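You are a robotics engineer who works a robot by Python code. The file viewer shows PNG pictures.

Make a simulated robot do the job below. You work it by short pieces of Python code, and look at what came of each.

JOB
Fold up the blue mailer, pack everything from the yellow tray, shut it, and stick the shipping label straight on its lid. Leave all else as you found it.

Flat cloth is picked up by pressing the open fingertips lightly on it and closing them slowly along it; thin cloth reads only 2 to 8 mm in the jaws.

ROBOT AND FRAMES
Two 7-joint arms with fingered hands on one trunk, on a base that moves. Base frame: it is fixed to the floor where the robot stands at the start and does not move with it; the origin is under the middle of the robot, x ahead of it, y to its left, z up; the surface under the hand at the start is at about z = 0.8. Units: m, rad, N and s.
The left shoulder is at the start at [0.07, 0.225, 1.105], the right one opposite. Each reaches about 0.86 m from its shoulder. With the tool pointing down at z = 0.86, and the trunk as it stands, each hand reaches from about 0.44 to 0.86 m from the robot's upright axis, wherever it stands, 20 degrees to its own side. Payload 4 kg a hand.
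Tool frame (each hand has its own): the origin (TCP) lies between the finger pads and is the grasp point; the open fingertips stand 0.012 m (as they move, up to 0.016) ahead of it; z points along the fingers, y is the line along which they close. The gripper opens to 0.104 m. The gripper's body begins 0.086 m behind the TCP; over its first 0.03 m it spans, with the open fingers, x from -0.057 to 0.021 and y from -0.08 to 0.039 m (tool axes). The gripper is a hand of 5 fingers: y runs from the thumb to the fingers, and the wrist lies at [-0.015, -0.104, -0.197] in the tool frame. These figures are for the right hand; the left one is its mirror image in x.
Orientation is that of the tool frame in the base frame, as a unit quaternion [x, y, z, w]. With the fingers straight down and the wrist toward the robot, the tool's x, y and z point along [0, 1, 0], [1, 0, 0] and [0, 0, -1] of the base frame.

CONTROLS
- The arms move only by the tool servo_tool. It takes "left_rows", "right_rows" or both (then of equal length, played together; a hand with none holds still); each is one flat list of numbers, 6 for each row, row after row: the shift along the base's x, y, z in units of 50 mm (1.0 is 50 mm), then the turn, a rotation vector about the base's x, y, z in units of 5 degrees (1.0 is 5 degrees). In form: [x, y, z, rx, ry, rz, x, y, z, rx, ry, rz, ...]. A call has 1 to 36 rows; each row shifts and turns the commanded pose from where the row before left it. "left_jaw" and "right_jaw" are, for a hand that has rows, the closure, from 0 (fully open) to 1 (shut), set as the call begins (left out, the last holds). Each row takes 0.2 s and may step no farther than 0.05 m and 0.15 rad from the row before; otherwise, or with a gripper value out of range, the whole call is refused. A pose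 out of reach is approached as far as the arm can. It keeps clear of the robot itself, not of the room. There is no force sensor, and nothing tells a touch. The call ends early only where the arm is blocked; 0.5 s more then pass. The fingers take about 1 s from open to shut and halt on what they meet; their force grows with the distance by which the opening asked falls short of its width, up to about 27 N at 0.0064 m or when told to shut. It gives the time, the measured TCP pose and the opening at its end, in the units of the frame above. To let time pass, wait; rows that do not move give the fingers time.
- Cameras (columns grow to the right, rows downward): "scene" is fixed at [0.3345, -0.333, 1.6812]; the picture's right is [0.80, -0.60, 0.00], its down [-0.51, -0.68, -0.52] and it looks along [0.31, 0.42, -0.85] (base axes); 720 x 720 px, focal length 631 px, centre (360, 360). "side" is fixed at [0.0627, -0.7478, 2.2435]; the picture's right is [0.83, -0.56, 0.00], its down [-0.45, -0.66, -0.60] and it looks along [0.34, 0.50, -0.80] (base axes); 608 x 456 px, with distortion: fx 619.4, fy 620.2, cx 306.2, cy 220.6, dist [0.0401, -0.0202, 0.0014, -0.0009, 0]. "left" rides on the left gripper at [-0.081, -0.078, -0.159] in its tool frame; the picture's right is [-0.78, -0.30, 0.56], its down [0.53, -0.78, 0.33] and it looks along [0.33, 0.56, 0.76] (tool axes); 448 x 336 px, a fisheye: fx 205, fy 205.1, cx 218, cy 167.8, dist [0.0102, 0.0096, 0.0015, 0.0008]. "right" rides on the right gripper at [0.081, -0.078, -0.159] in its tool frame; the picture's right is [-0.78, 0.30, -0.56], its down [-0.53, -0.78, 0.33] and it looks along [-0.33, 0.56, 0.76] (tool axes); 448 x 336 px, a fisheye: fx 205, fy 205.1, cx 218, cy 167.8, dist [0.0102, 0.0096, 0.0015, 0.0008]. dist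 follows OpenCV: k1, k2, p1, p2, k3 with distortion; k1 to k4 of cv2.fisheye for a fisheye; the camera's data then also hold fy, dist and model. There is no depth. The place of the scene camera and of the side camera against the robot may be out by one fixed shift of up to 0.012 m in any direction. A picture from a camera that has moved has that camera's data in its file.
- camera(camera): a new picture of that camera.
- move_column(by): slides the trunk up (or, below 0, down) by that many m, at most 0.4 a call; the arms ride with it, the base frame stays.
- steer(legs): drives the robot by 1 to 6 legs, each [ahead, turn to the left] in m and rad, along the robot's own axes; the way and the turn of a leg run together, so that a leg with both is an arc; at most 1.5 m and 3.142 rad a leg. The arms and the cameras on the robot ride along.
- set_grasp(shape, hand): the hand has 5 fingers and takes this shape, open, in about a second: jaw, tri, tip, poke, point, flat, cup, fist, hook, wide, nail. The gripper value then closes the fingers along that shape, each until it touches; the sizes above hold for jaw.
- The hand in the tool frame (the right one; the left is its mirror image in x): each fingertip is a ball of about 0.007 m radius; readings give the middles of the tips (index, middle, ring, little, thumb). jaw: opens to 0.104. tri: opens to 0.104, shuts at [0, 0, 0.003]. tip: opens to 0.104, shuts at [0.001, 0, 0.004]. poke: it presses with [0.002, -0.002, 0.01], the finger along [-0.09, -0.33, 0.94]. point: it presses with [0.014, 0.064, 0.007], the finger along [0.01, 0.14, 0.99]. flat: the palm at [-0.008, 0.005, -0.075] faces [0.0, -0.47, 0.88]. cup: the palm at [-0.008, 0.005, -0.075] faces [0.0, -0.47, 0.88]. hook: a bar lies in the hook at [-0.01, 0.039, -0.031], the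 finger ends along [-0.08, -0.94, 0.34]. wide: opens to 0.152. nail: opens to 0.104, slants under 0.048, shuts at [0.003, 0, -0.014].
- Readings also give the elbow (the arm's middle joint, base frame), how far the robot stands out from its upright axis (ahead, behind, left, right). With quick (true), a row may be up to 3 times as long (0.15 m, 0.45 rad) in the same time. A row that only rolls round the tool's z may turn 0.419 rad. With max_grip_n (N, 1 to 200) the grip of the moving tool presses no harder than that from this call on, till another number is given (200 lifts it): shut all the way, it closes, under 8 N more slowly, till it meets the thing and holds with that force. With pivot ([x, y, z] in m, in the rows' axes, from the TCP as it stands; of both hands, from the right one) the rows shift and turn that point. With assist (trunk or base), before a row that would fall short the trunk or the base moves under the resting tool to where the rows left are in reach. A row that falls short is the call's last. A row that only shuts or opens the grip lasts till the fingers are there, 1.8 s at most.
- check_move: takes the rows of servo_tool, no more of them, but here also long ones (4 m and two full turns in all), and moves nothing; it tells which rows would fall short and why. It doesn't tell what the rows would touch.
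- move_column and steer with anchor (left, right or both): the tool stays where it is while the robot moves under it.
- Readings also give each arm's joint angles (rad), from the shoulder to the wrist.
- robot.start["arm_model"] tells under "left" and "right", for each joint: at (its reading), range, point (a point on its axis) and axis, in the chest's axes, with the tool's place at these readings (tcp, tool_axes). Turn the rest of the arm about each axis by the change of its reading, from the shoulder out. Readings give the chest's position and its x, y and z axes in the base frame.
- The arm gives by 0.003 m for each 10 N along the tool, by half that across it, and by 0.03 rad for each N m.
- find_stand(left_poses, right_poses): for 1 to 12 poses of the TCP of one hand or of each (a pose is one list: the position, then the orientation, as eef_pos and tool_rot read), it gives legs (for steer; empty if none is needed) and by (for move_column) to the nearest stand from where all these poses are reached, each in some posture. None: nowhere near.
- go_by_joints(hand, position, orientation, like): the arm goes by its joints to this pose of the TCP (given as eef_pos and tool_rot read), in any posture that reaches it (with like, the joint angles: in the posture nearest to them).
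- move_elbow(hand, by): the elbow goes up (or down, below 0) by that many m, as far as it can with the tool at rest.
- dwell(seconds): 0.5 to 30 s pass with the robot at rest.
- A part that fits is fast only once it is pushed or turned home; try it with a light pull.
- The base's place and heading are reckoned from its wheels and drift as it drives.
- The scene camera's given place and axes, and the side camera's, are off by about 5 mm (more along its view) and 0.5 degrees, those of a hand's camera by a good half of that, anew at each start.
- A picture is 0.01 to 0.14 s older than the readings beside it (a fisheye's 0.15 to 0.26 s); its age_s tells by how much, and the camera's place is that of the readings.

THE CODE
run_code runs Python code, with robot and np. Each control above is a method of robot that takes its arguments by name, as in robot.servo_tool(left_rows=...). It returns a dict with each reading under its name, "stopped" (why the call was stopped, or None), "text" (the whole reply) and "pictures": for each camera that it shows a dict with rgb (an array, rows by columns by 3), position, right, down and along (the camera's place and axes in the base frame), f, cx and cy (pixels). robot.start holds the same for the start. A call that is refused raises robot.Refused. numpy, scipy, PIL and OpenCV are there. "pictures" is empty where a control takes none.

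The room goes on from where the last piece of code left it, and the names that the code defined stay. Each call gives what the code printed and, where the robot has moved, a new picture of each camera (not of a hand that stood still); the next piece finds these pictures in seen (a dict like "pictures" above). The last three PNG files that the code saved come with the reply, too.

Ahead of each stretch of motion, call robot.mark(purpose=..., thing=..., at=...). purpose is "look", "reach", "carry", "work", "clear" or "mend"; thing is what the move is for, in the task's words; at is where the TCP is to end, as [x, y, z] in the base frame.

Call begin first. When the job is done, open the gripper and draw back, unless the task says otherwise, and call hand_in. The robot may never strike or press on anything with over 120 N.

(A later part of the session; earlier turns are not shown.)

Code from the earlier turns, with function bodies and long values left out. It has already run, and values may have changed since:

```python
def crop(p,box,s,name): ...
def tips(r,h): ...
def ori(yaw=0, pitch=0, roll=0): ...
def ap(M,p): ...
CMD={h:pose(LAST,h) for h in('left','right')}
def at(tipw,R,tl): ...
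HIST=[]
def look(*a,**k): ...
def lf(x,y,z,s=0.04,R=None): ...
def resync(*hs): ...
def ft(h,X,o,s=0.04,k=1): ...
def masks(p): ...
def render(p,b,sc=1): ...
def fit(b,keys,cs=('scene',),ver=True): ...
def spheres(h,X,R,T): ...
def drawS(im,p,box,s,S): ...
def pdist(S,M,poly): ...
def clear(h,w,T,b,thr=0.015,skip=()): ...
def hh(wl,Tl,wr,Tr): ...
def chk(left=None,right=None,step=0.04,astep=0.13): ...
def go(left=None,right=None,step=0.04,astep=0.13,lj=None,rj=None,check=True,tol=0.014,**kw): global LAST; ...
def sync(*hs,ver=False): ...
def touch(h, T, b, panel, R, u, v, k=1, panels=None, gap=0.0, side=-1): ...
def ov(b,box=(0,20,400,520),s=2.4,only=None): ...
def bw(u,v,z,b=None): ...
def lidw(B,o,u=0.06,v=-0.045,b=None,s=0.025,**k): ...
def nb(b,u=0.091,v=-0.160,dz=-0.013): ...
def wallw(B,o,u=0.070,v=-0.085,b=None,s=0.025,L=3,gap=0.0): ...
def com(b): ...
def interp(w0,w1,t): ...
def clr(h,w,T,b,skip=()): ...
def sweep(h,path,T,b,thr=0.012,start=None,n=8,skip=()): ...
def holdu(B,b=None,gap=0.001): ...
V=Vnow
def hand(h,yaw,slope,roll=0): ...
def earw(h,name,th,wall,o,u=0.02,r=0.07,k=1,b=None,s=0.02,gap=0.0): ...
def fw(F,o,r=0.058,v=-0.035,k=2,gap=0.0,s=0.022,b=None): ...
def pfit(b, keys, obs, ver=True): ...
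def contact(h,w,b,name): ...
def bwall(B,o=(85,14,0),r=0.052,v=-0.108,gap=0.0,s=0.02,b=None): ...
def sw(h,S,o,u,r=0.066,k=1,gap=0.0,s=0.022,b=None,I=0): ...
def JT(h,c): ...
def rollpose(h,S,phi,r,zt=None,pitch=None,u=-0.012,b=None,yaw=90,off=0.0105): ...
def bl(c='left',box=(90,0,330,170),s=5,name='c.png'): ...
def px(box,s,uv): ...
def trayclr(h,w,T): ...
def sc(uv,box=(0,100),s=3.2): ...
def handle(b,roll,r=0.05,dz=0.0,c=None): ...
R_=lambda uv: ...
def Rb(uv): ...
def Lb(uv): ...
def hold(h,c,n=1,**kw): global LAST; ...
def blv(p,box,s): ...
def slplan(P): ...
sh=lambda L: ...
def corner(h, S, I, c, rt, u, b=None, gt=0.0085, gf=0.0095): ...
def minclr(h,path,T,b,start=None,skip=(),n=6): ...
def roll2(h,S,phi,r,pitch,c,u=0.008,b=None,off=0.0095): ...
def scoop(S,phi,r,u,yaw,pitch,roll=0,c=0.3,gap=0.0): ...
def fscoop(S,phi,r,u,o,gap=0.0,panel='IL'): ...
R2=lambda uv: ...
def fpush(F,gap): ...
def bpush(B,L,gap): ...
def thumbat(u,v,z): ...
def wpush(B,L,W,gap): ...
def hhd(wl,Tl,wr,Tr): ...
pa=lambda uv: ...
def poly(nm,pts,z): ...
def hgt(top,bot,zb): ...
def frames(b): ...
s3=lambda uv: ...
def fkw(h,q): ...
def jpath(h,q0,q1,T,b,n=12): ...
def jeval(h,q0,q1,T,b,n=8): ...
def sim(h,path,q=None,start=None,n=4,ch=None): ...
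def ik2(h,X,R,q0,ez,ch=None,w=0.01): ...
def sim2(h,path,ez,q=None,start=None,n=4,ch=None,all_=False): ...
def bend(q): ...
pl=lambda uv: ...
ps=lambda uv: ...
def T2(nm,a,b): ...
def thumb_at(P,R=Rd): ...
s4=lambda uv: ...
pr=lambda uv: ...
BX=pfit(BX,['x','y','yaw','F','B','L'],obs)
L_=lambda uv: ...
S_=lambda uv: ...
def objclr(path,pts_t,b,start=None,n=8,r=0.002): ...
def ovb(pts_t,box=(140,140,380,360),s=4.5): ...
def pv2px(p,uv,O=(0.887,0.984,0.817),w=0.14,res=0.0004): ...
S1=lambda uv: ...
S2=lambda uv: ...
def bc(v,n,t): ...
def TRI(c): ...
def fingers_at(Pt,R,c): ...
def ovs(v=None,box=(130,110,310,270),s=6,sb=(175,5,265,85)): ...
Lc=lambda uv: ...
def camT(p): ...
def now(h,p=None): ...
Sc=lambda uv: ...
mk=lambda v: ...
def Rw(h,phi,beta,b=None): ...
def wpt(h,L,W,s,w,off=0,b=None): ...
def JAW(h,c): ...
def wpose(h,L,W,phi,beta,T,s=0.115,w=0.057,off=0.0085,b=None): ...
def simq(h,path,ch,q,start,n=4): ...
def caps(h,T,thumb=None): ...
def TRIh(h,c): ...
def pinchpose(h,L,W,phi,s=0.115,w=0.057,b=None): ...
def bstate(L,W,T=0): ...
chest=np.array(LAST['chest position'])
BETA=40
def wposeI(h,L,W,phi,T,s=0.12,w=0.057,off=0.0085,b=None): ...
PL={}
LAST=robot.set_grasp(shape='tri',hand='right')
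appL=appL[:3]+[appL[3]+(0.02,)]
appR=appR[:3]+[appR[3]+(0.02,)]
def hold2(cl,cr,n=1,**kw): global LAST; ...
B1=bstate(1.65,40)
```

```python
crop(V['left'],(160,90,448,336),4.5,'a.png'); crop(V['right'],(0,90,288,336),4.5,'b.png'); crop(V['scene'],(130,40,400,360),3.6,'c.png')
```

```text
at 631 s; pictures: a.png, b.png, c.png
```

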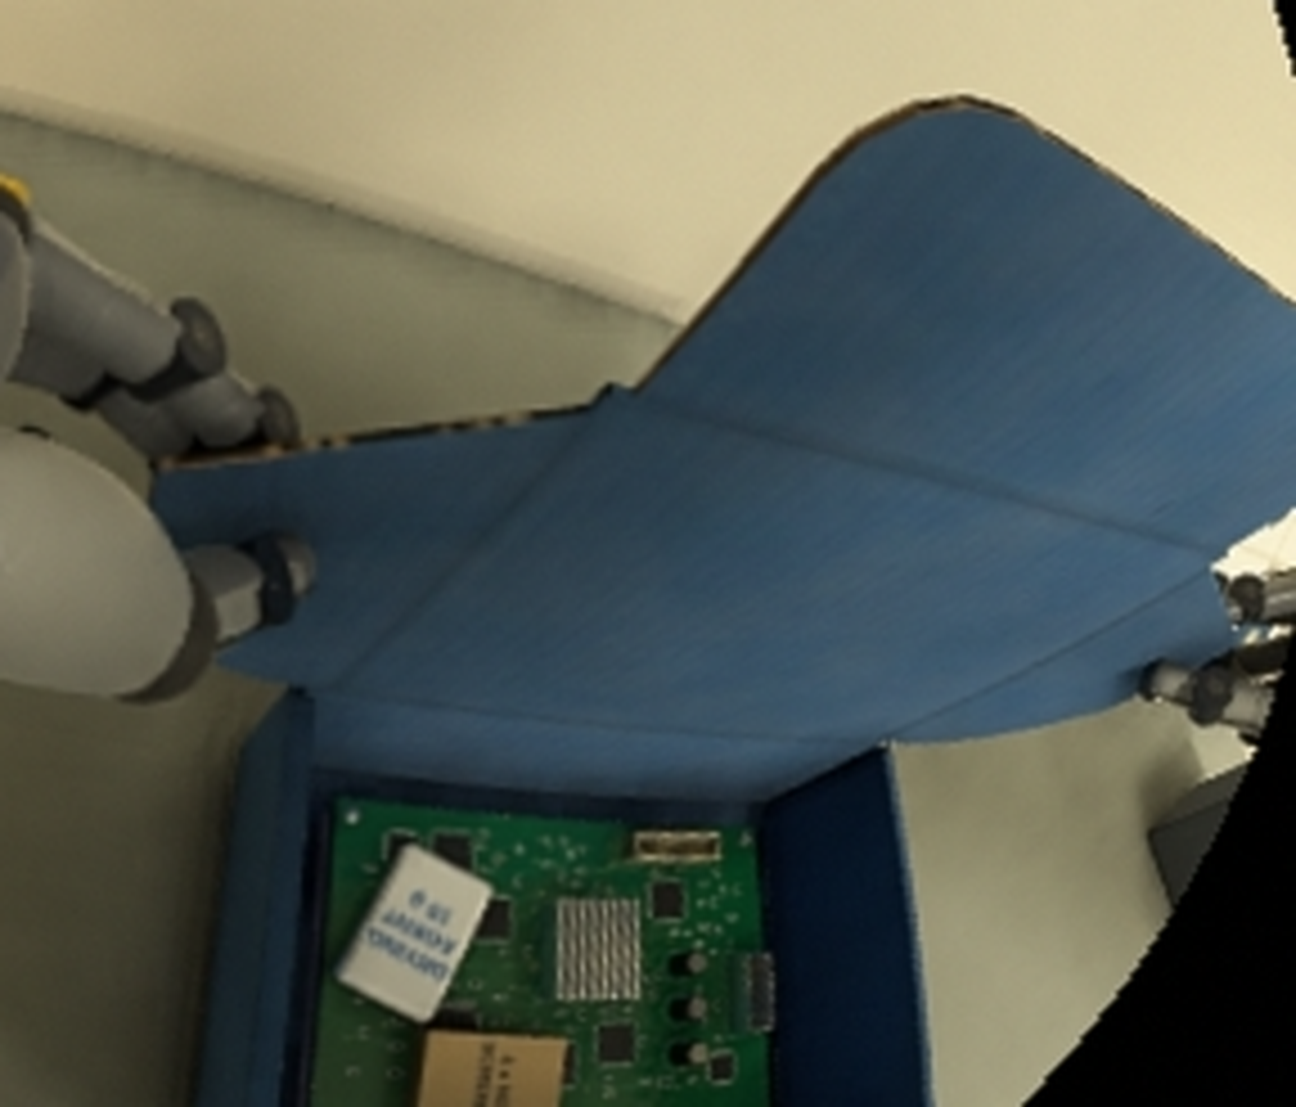

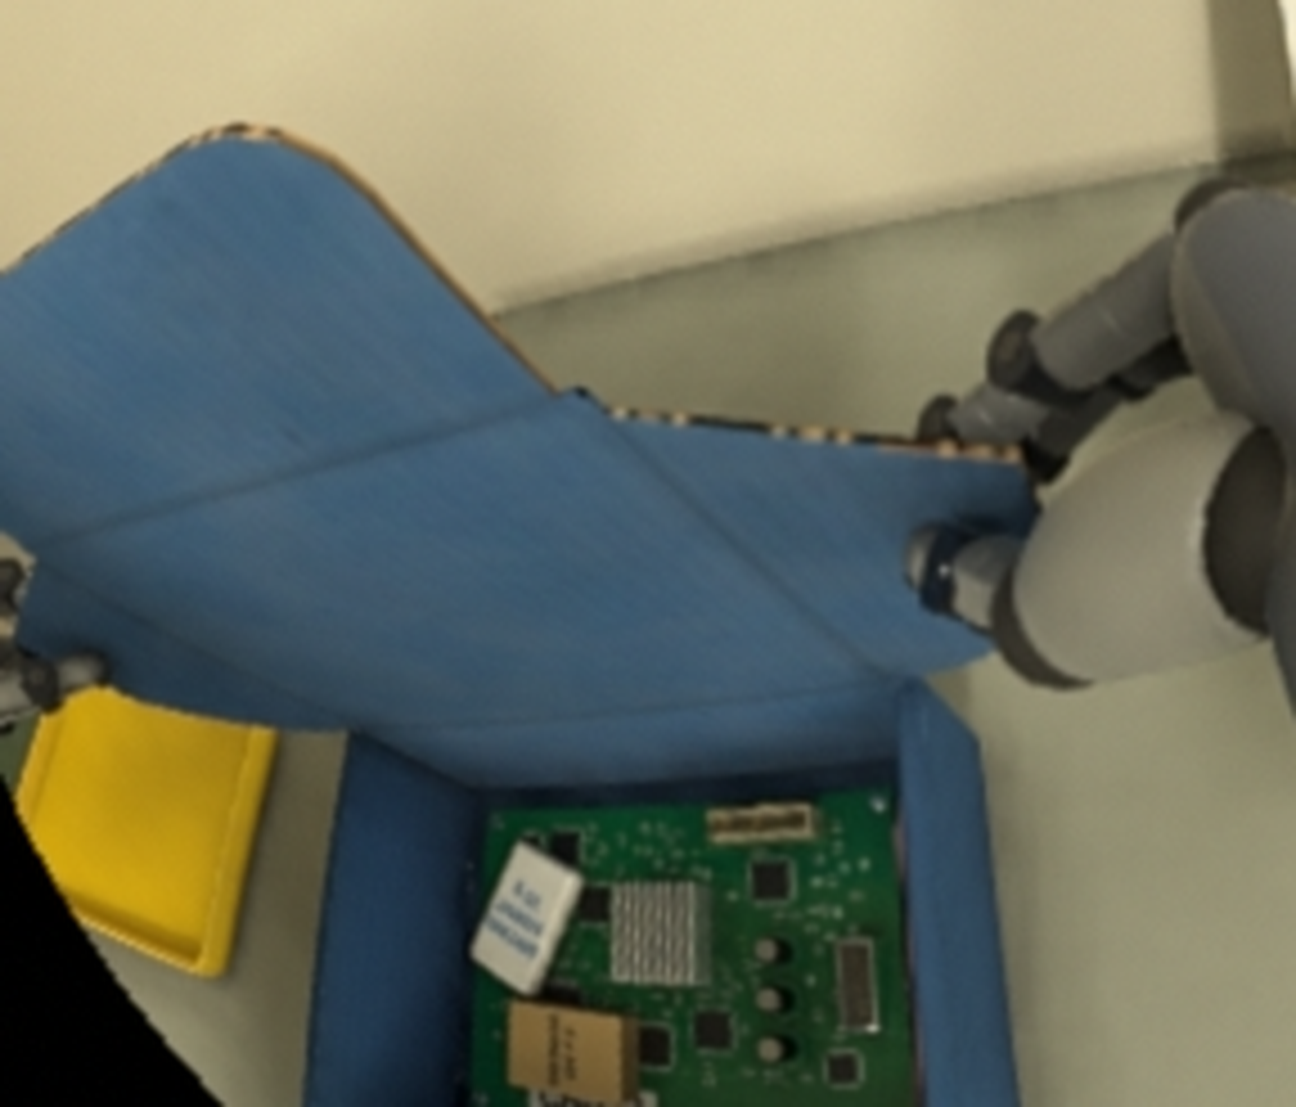

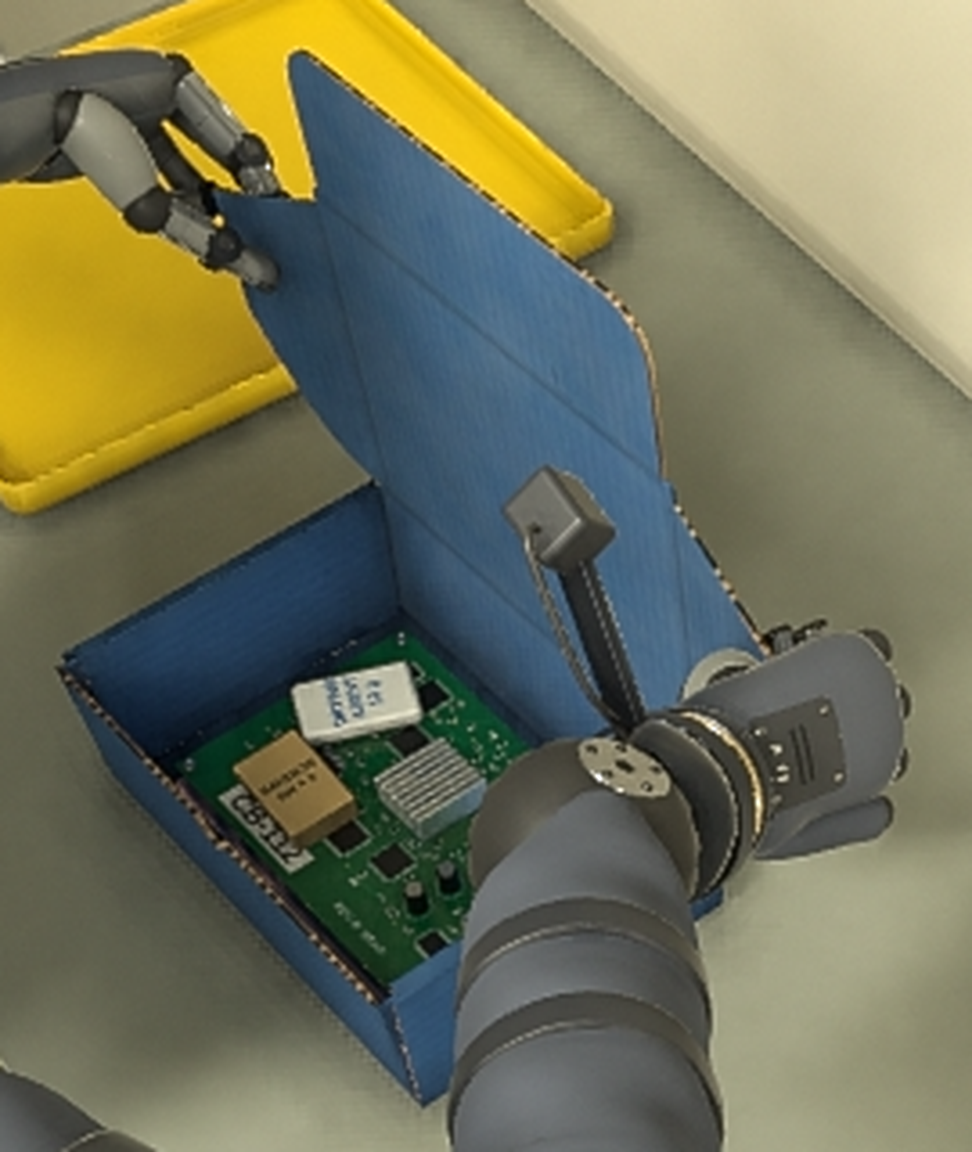

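```python
A_=lambda uv:px((160,90,448,336),4.5,uv); B_=lambda uv:px((0,90,288,336),4.5,uv); C_=lambda uv:px((130,40,400,360),3.6,uv)
obs=[('left','L',(0.1764,0.123),A_((615,385))),('left','WL',(0.143,0.075),A_((155,462))),('left','L',(0.1764,-0.123),A_((1215,562))),('left','B',(0.0833,-0.1315),A_((885,745))),
('right','L',(0.1764,-0.123),B_((577,388))),('right','WR',(0.143,-0.075),B_((1022,452))),('right','L',(0.1764,0.123),B_((35,555))),('right','B',(0.0833,0.1315),B_((352,732))),
('scene','WL',(0.143,0.075),C_((215,192))),('scene','L',(0.1764,-0.123),C_((668,483))),('scene','B',(0.0833,0.1315),C_((372,482))),('scene','F',(-0.082,0.1315),C_((60,668))),('scene','F',(-0.082,-0.1315),C_((385,1005))),('scene','floor',(-0.0896,-0.1345),C_((424,1105)))]
B1=pfit(dict(BX,WL=10,WR=10,rx=0,ry=0),['x','y','yaw','L','WL','WR','z','ry'],obs)
B1=pfit(dict(BX,WL=10,WR=10),['x','y','yaw','L','WL','WR'],obs)
def inw(h,b,r=None):
    k='WL' if h=='left' else 'WR'; Mi=np.linalg.inv(frames(b)[k]); return np.round([ap(Mi,x) for x in tips(r or LAST,h)[[0,1,4]]],4)
print(inw('left',B1)); print(inw('right',B1)); ov(B1,(120,20,420,360),3.2)
```

```text
{'x': 0.5848, 'y': 0.384, 'yaw': 5.2838, 'L': 3.3126, 'WL': 10.8205, 'WR': 7.1293, 'z': 0.8019, 'ry': 0.989} [-1.2 -1.  -1.6  0.   3.1 -3.5  0.1 -0.3  0.1  2.2  0.3 -0.  -3.5 -0.3  0.9  2.1 -0.2 -0.2  2.4  2.2  2.3  1.7  0.5 -1.1  0.5  0.3 -0.1  1.3]
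{'x': 0.5862, 'y': 0.3844, 'yaw': 5.1455, 'L': 2.4203, 'WL': 11.2978, 'WR': 6.9} [-0.9 -1.5 -1.6 -0.   3.5 -3.4  0.3 -0.3 -0.5  2.3  0.1 -0.  -3.9 -0.6  0.7  1.8 -0.4 -0.4  2.   2.1  2.4  1.4  0.9 -0.3  0.5  1.2  0.5  1.6]
[[ 0.1218  0.0398 -0.0074]
 [ 0.1072  0.0496 -0.0074]
 [ 0.1147  0.0431  0.0066]]
[[ 0.1208 -0.0446 -0.0065]
 [ 0.1069 -0.0584 -0.0073]
 [ 0.1146 -0.0492  0.0072]]
at 631 s; pictures: a.png, b.png
```

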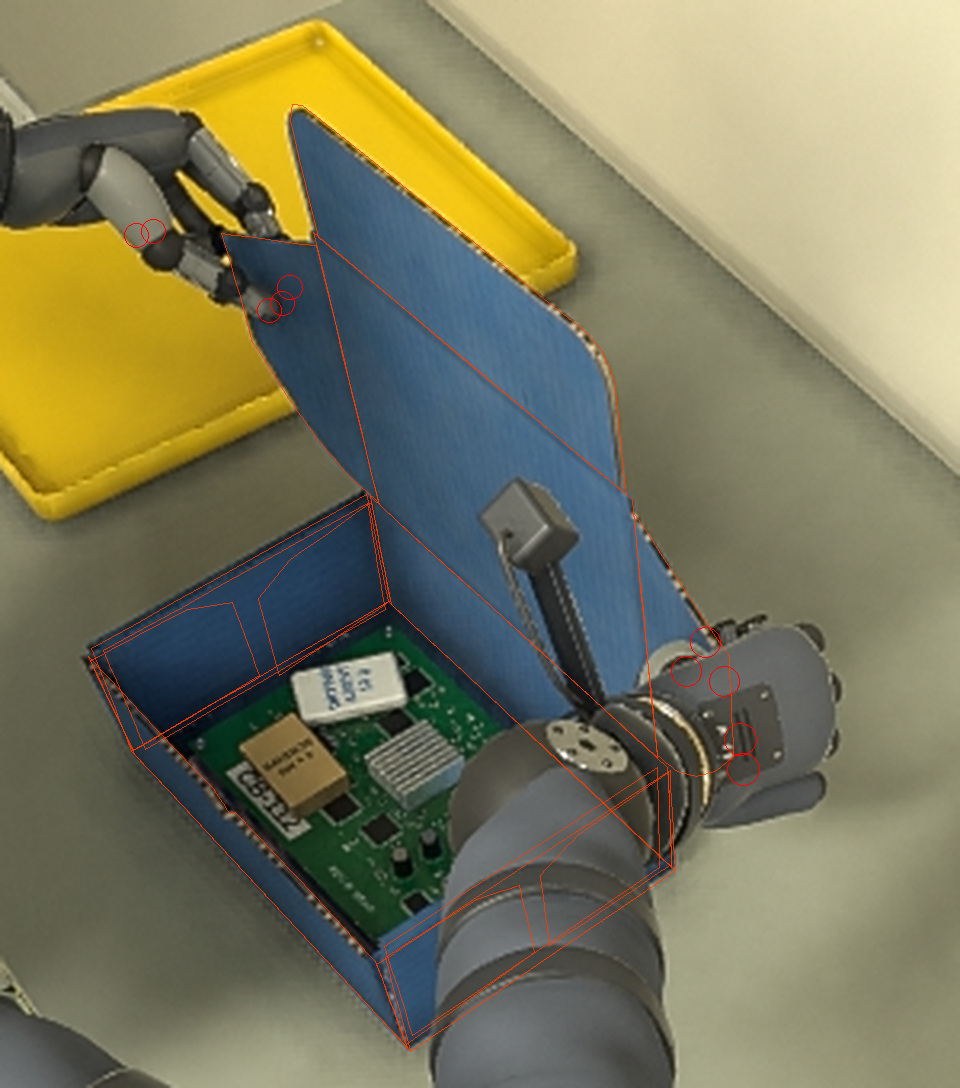

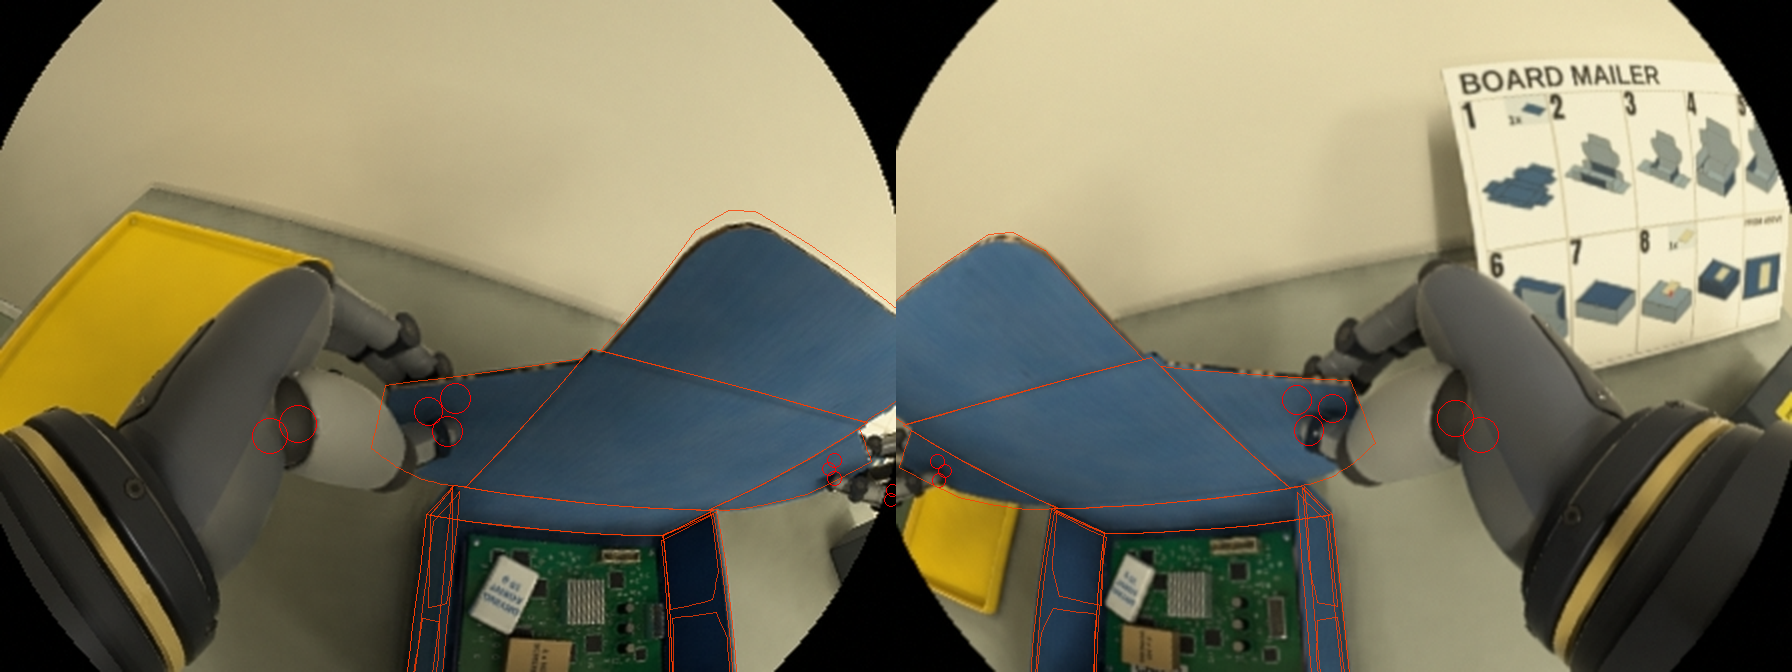

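```python
Gf=frames(B1)['floor']; U_,V_=Gf[:3,0],Gf[:3,1]
def tipc(h,w=None): w=w or CMD[h]; return w[0]+w[1]@np.array([0,-0.001,0.004])
Pc={h:tipc(h) for h in('left','right')}
def inward(h,dv,phi,du=0,dz=0):
    sg=1 if h=='left' else -1; R=Rw(h,phi,BETA,B1); return (Pc[h]-sg*dv*V_+du*U_+[0,0,dz]-R@np.array([0,-0.001,0.004]),R)
for h in('left','right'):
    for q,e,el in simq(h,[inward(h,0.012,35),inward(h,0.028,46)],chest,LAST[h+'_joint angles'],CMD[h]): print(h,np.round(q,2),round(e*1e3,1),np.round(el,2))
robot.mark(purpose='work',thing="fold the lid's two wings inward",at=[float(x) for x in inward('left',0.028,46)[0]])
hold2(1.0,1.0,1,max_grip_n=18)
go(left=[inward('left',0.003,30,-0.002)+(0.002,),inward('left',0.012,36,-0.003)+(0.003,)],right=[inward('right',0.003,30,-0.002),inward('right',0.012,36,-0.003)])
B2=dict(B1,WL=42,WR=42,x=B1['x']+0.018)
look(B2); ov(B2,(120,20,420,360),3.2); print(LAST['left_fingertips'],LAST['right_fingertips'])
```

```text
left [ 0.76  1.15 -1.47  2.31 -0.2  -1.12  2.69] 0.0 [0.37 0.88 1.2 ]
left [ 0.74  0.97 -1.45  2.32 -0.2  -1.45  2.73] 0.0 [0.4  0.85 1.16]
right [ 1.06  0.98 -1.67  2.14 -0.07 -0.89  2.59] 0.0 [ 0.39 -0.13  1.21]
right [ 1.    0.84 -1.64  2.17 -0.09 -1.22  2.68] 0.0 [ 0.41 -0.1   1.18]
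t 632.0 None [(0.0002, [[-0.0068, 0.0049, 0.003], [0.0104, 0.0065, 0.0038], [0.0017, -0.0071, 0.0008]]), (0.0001, [[0.0097, 0.0025, 0.0045], [-0.009, 0.0071, 0.0036], [-0.0014, -0.0066, 0.0019]])]
6 rows: every row is in reach
left t 633.7 pos [0.649  0.5509 1.002 ] err mm [0.5 4.9 0.8] deg [ 0.2 -0.   0.5] gap 0.0002 q [0.801, 1.164, -1.517, 2.33, -0.197, -1.152, 2.717] el [0.3663, 0.8779, 1.2056]
right t 633.7 pos [0.6776 0.2282 1.002 ] err mm [ 0.9 -4.4  0.8] deg [0.3 0.6 0.4] gap 0.0001 q [1.056, 0.986, -1.66, 2.147, -0.042, -0.894, 2.581] el [0.384, -0.1247, 1.2069]
[[-0.0079, 0.0041, 0.0027], [0.0066, 0.0033, 0.0026], [0.0247, -0.004, -0.066], [0.0368, -0.0061, -0.071], [-0.0021, -0.0081, 0.0019]] [[0.0107, 0.0051, 0.0029], [-0.0118, 0.0033, 0.0018], [-0.0249, -0.0039, -0.0649], [-0.0376, -0.0049, -0.0715], [0.0026, -0.0082, 0.003]]
at 634 s; pictures: scene, right, left, side, c.png, a.png, b.png
```

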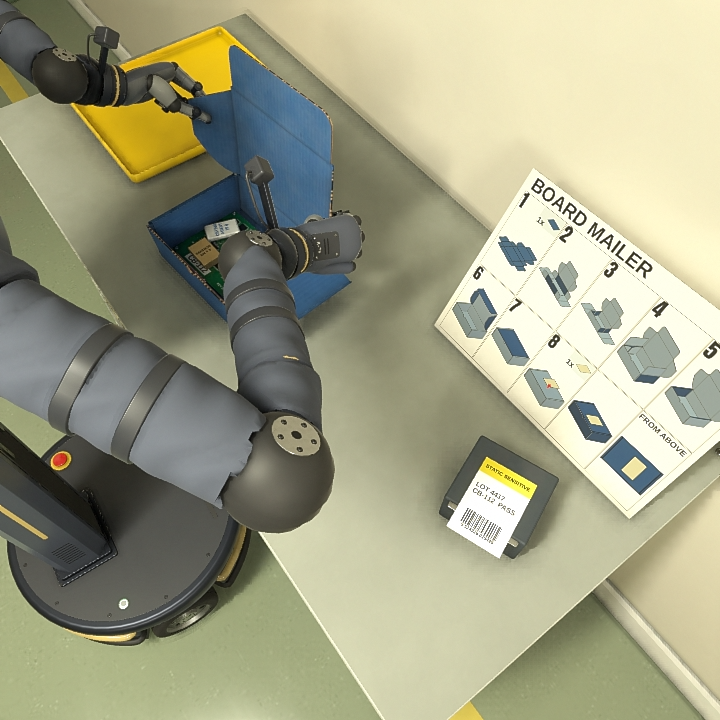

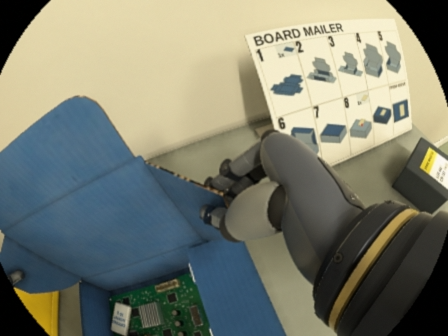

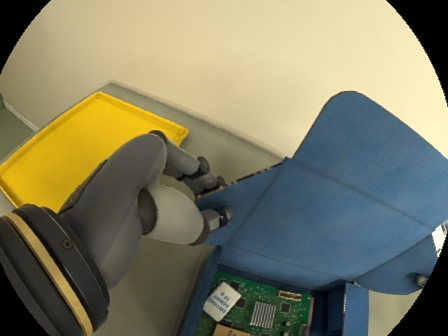

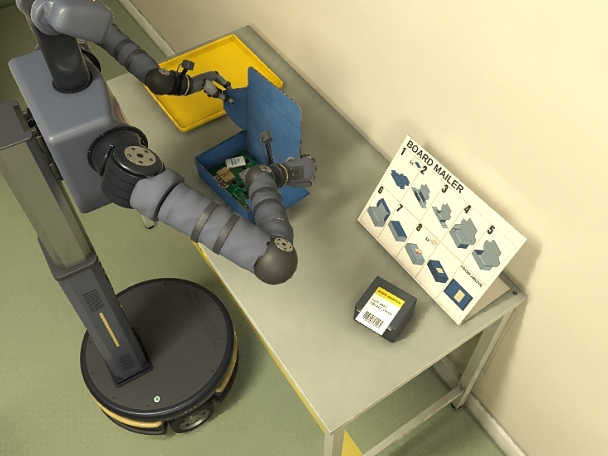

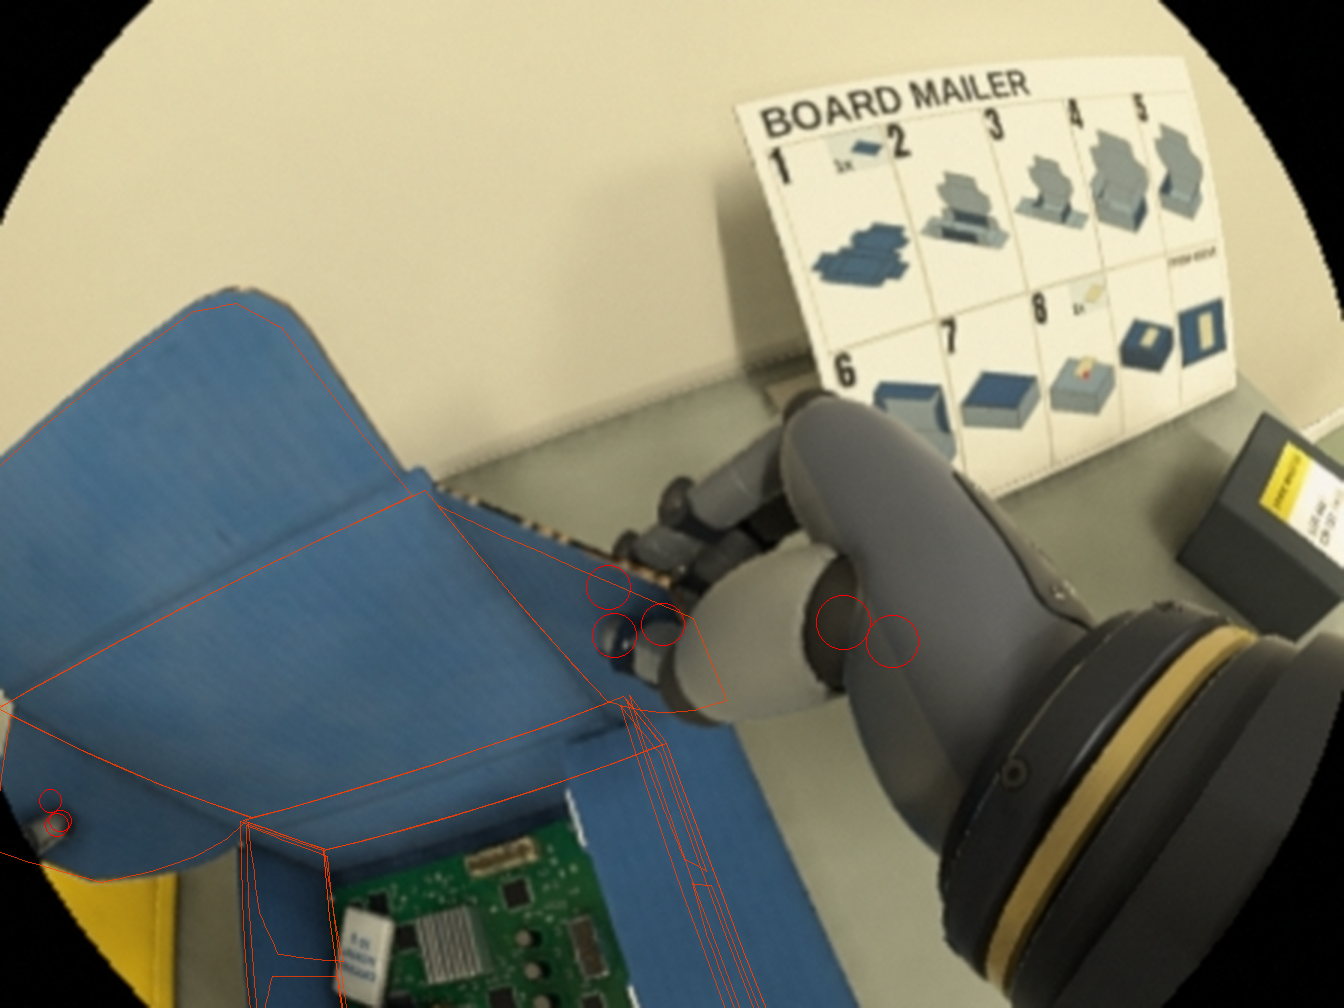

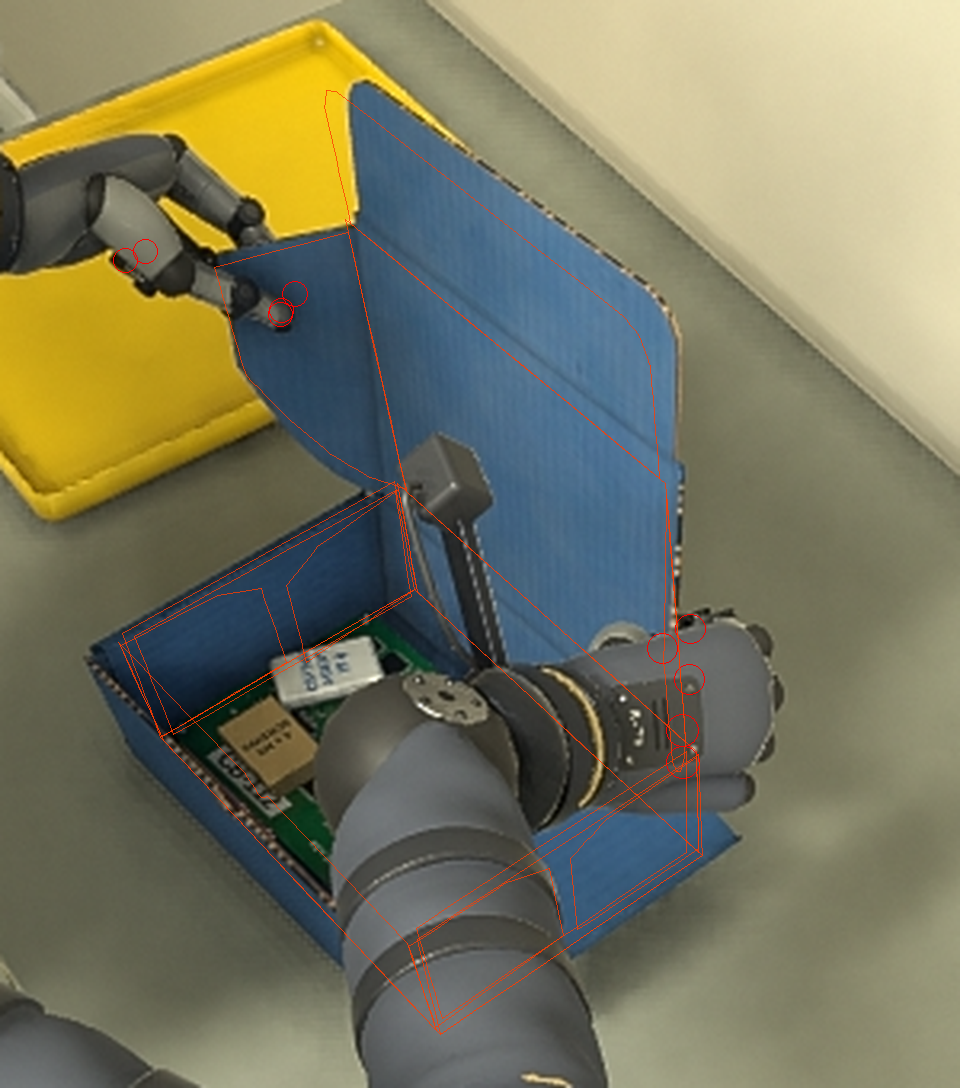

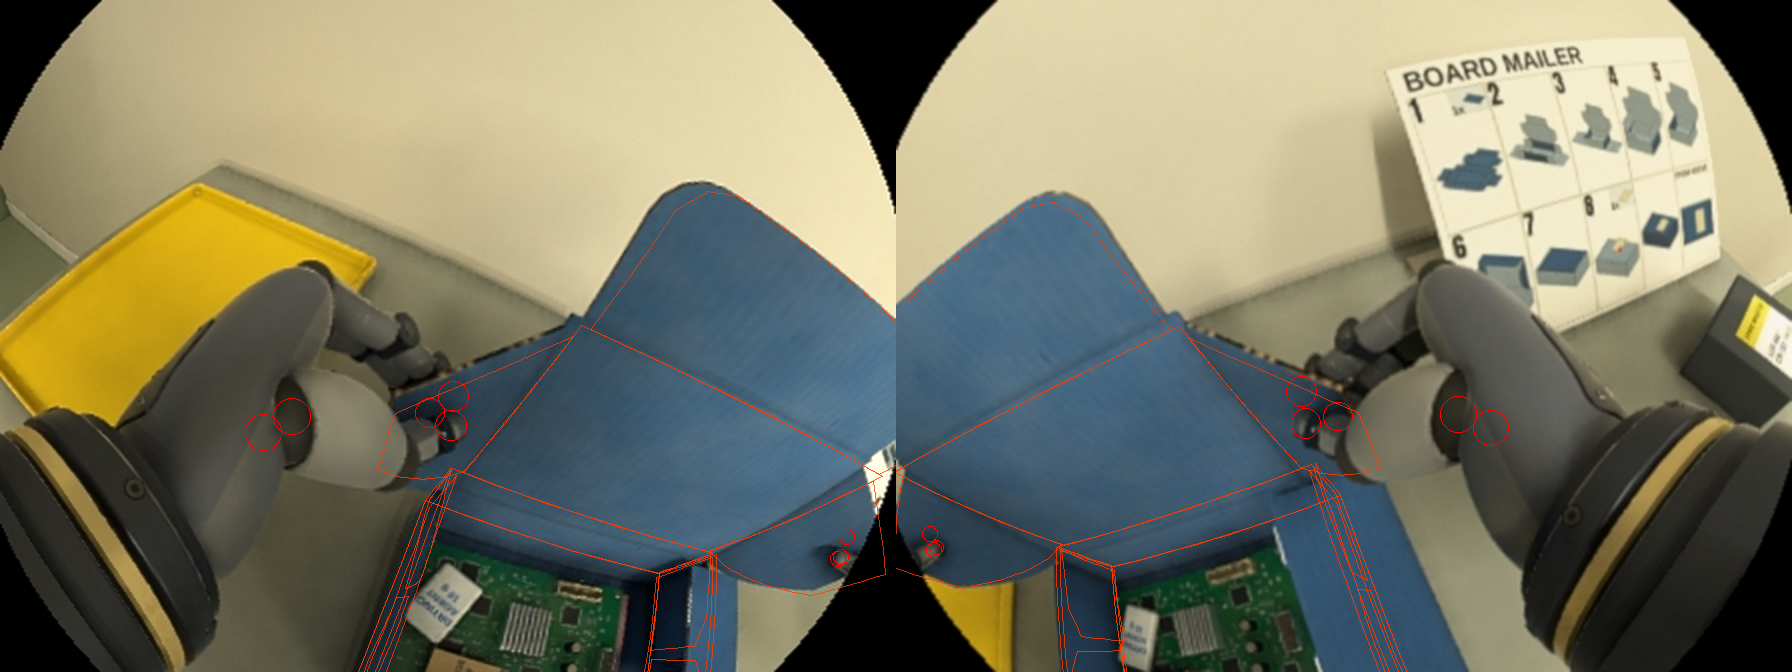

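```python
crop(V['right'],(0,200,300,336),4.5,'a.png'); crop(V['left'],(160,200,448,336),4.5,'b.png'); crop(V['side'],(180,60,340,250),6,'c.png')
```

```text
at 634 s; pictures: a.png, b.png, c.png
```

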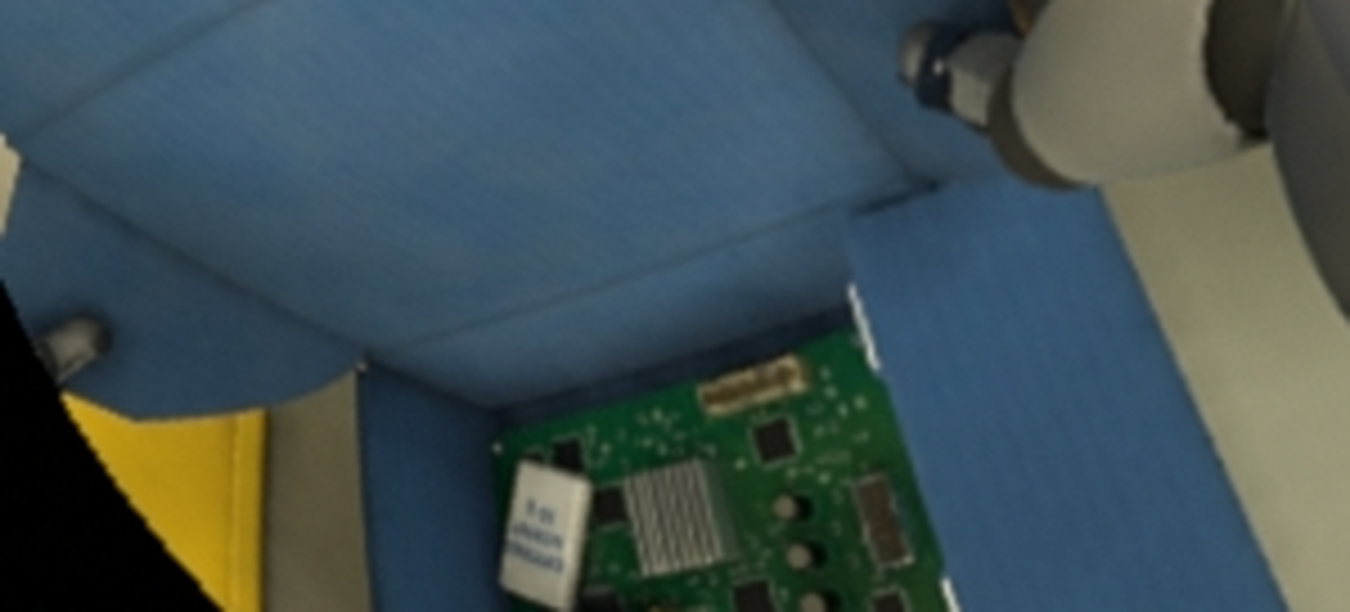

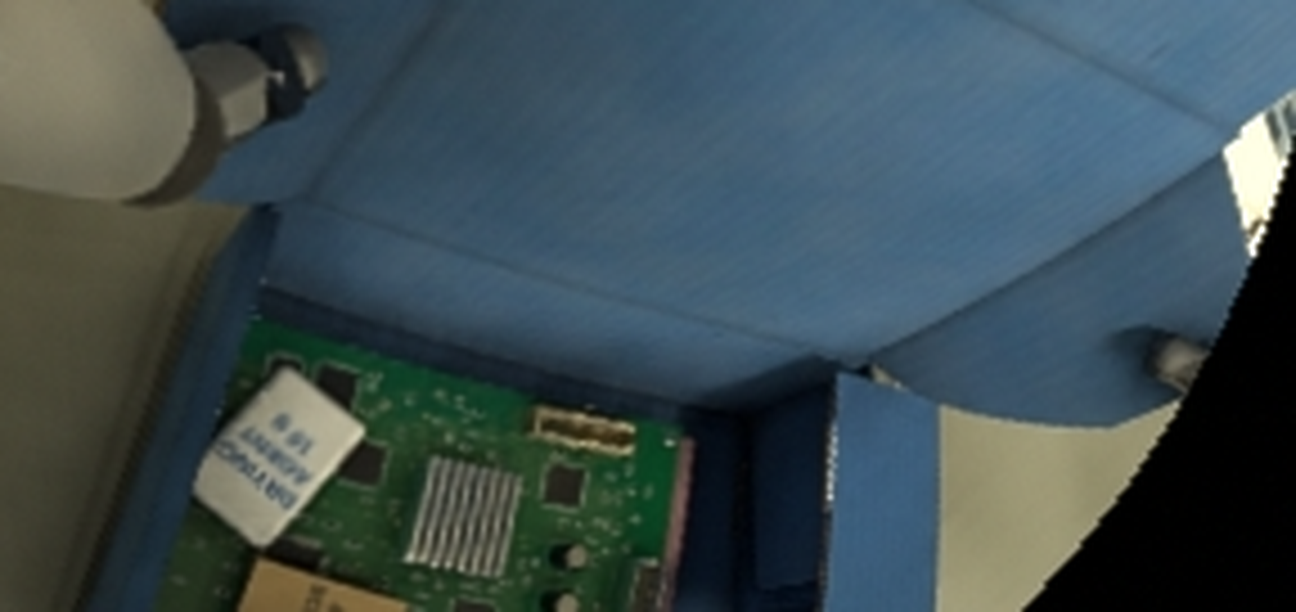

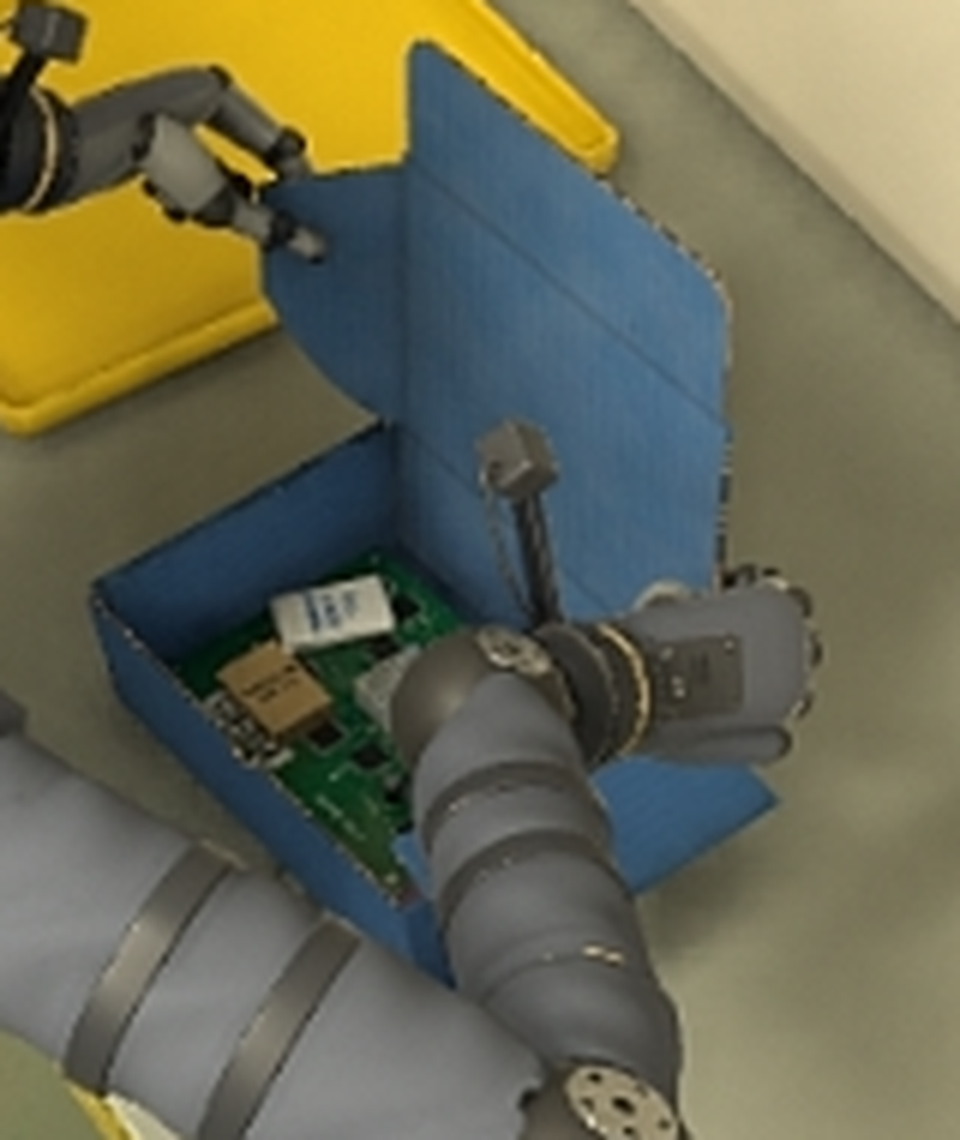

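```python
crop(V['scene'],(130,30,400,350),3.8,'a.png'); crop(V['right'],(0,80,320,336),4.2,'b.png'); crop(V['left'],(160,80,448,336),4.2,'c.png')
print([(i,r['time_s']) for i,(r,v) in enumerate(HIST)])
```

```text
[(0, 20.9), (1, 23.0), (2, 24.5), (3, 26.1), (4, 29.4), (5, 33.6), (6, 35.3), (7, 38.6), (8, 40.3), (9, 45.3), (10, 48.9), (11, 50.8), (12, 55.6), (13, 57.8), (14, 60.6), (15, 60.6), (16, 62.1), (17, 66.3), (18, 68.7), (19, 77.2), (20, 77.2), (21, 80.1), (22, 81.6), (23, 84.9), (24, 86.4), (25, 92.7), (26, 96.9), (27, 98.6), (28, 101.7), (29, 107.8), (30, 110.2), (31, 112.7), (32, 114.6), (33, 116.2), (34, 117.7), (35, 118.9), (36, 133.0), (37, 134.9), (38, 140.6), (39, 143.9), (40, 151.0), (41, 153.0), (42, 154.9), (43, 164.1), (44, 166.4), (45, 168.4), (46, 179.3), (47, 182.4), (48, 184.5), (49, 186.3), (50, 195.4), (51, 199.3), (52, 202.3), (53, 208.2), (54, 209.3), (55, 209.3), (56, 218.3), (57, 232.5), (58, 240.6), (59, 249.7), (60, 263.0), (61, 272.1), (62, 282.7), (63, 288.4), (64, 293.7), (65, 300.8), (66, 307.7), (67, 315.5), (68, 318.0), (69, 319.8), (70, 321.8), (71, 328.2), (72, 332.7), (73, 336.1), (74, 339.8), (75, 341.6), (76, 343.9), (77, 348.3), (78, 353.1), (79, 355.2), (80, 358.1), (81, 365.9), (82, 371.4), (83, 376.2), (84, 380.8), (85, 392.9), (86, 392.9), (87, 394.3), (88, 402.5), (89, 410.4), (90, 415.8), (91, 422.0), (92, 429.2), (93, 439.8), (94, 446.6), (95, 450.4), (96, 451.8), (97, 454.5), (98, 456.6), (99, 466.9), (100, 469.0), (101, 474.9), (102, 478.2), (103, 481.6), (104, 482.7), (105, 485.1), (106, 487.5), (107, 491.8), (108, 506.4), (109, 518.1), (110, 524.0), (111, 525.2), (112, 527.5), (113, 528.8), (114, 530.6), (115, 532.0), (116, 534.5), (117, 536.3), (118, 538.7), (119, 540.3), (120, 544.4), (121, 545.7), (122, 550.4),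 (123, 550.4), (124, 552.2), (125, 553.1), (126, 555.5), (127, 559.9), (128, 566.4), (129, 569.0), (130, 570.5), (131, 575.6), (132, 578.3), (133, 584.0), (134, 586.0), (135, 587.5), (136, 589.2), (137, 590.8), (138, 593.0), (139, 598.5), (140, 601.2), (141, 606.5), (142, 607.7), (143, 609.1), (144, 610.6), (145, 615.2), (146, 616.7), (147, 620.4), (148, 626.5), (149, 631.3), (150, 633.7)]
at 634 s; pictures: a.png, b.png, c.png
```

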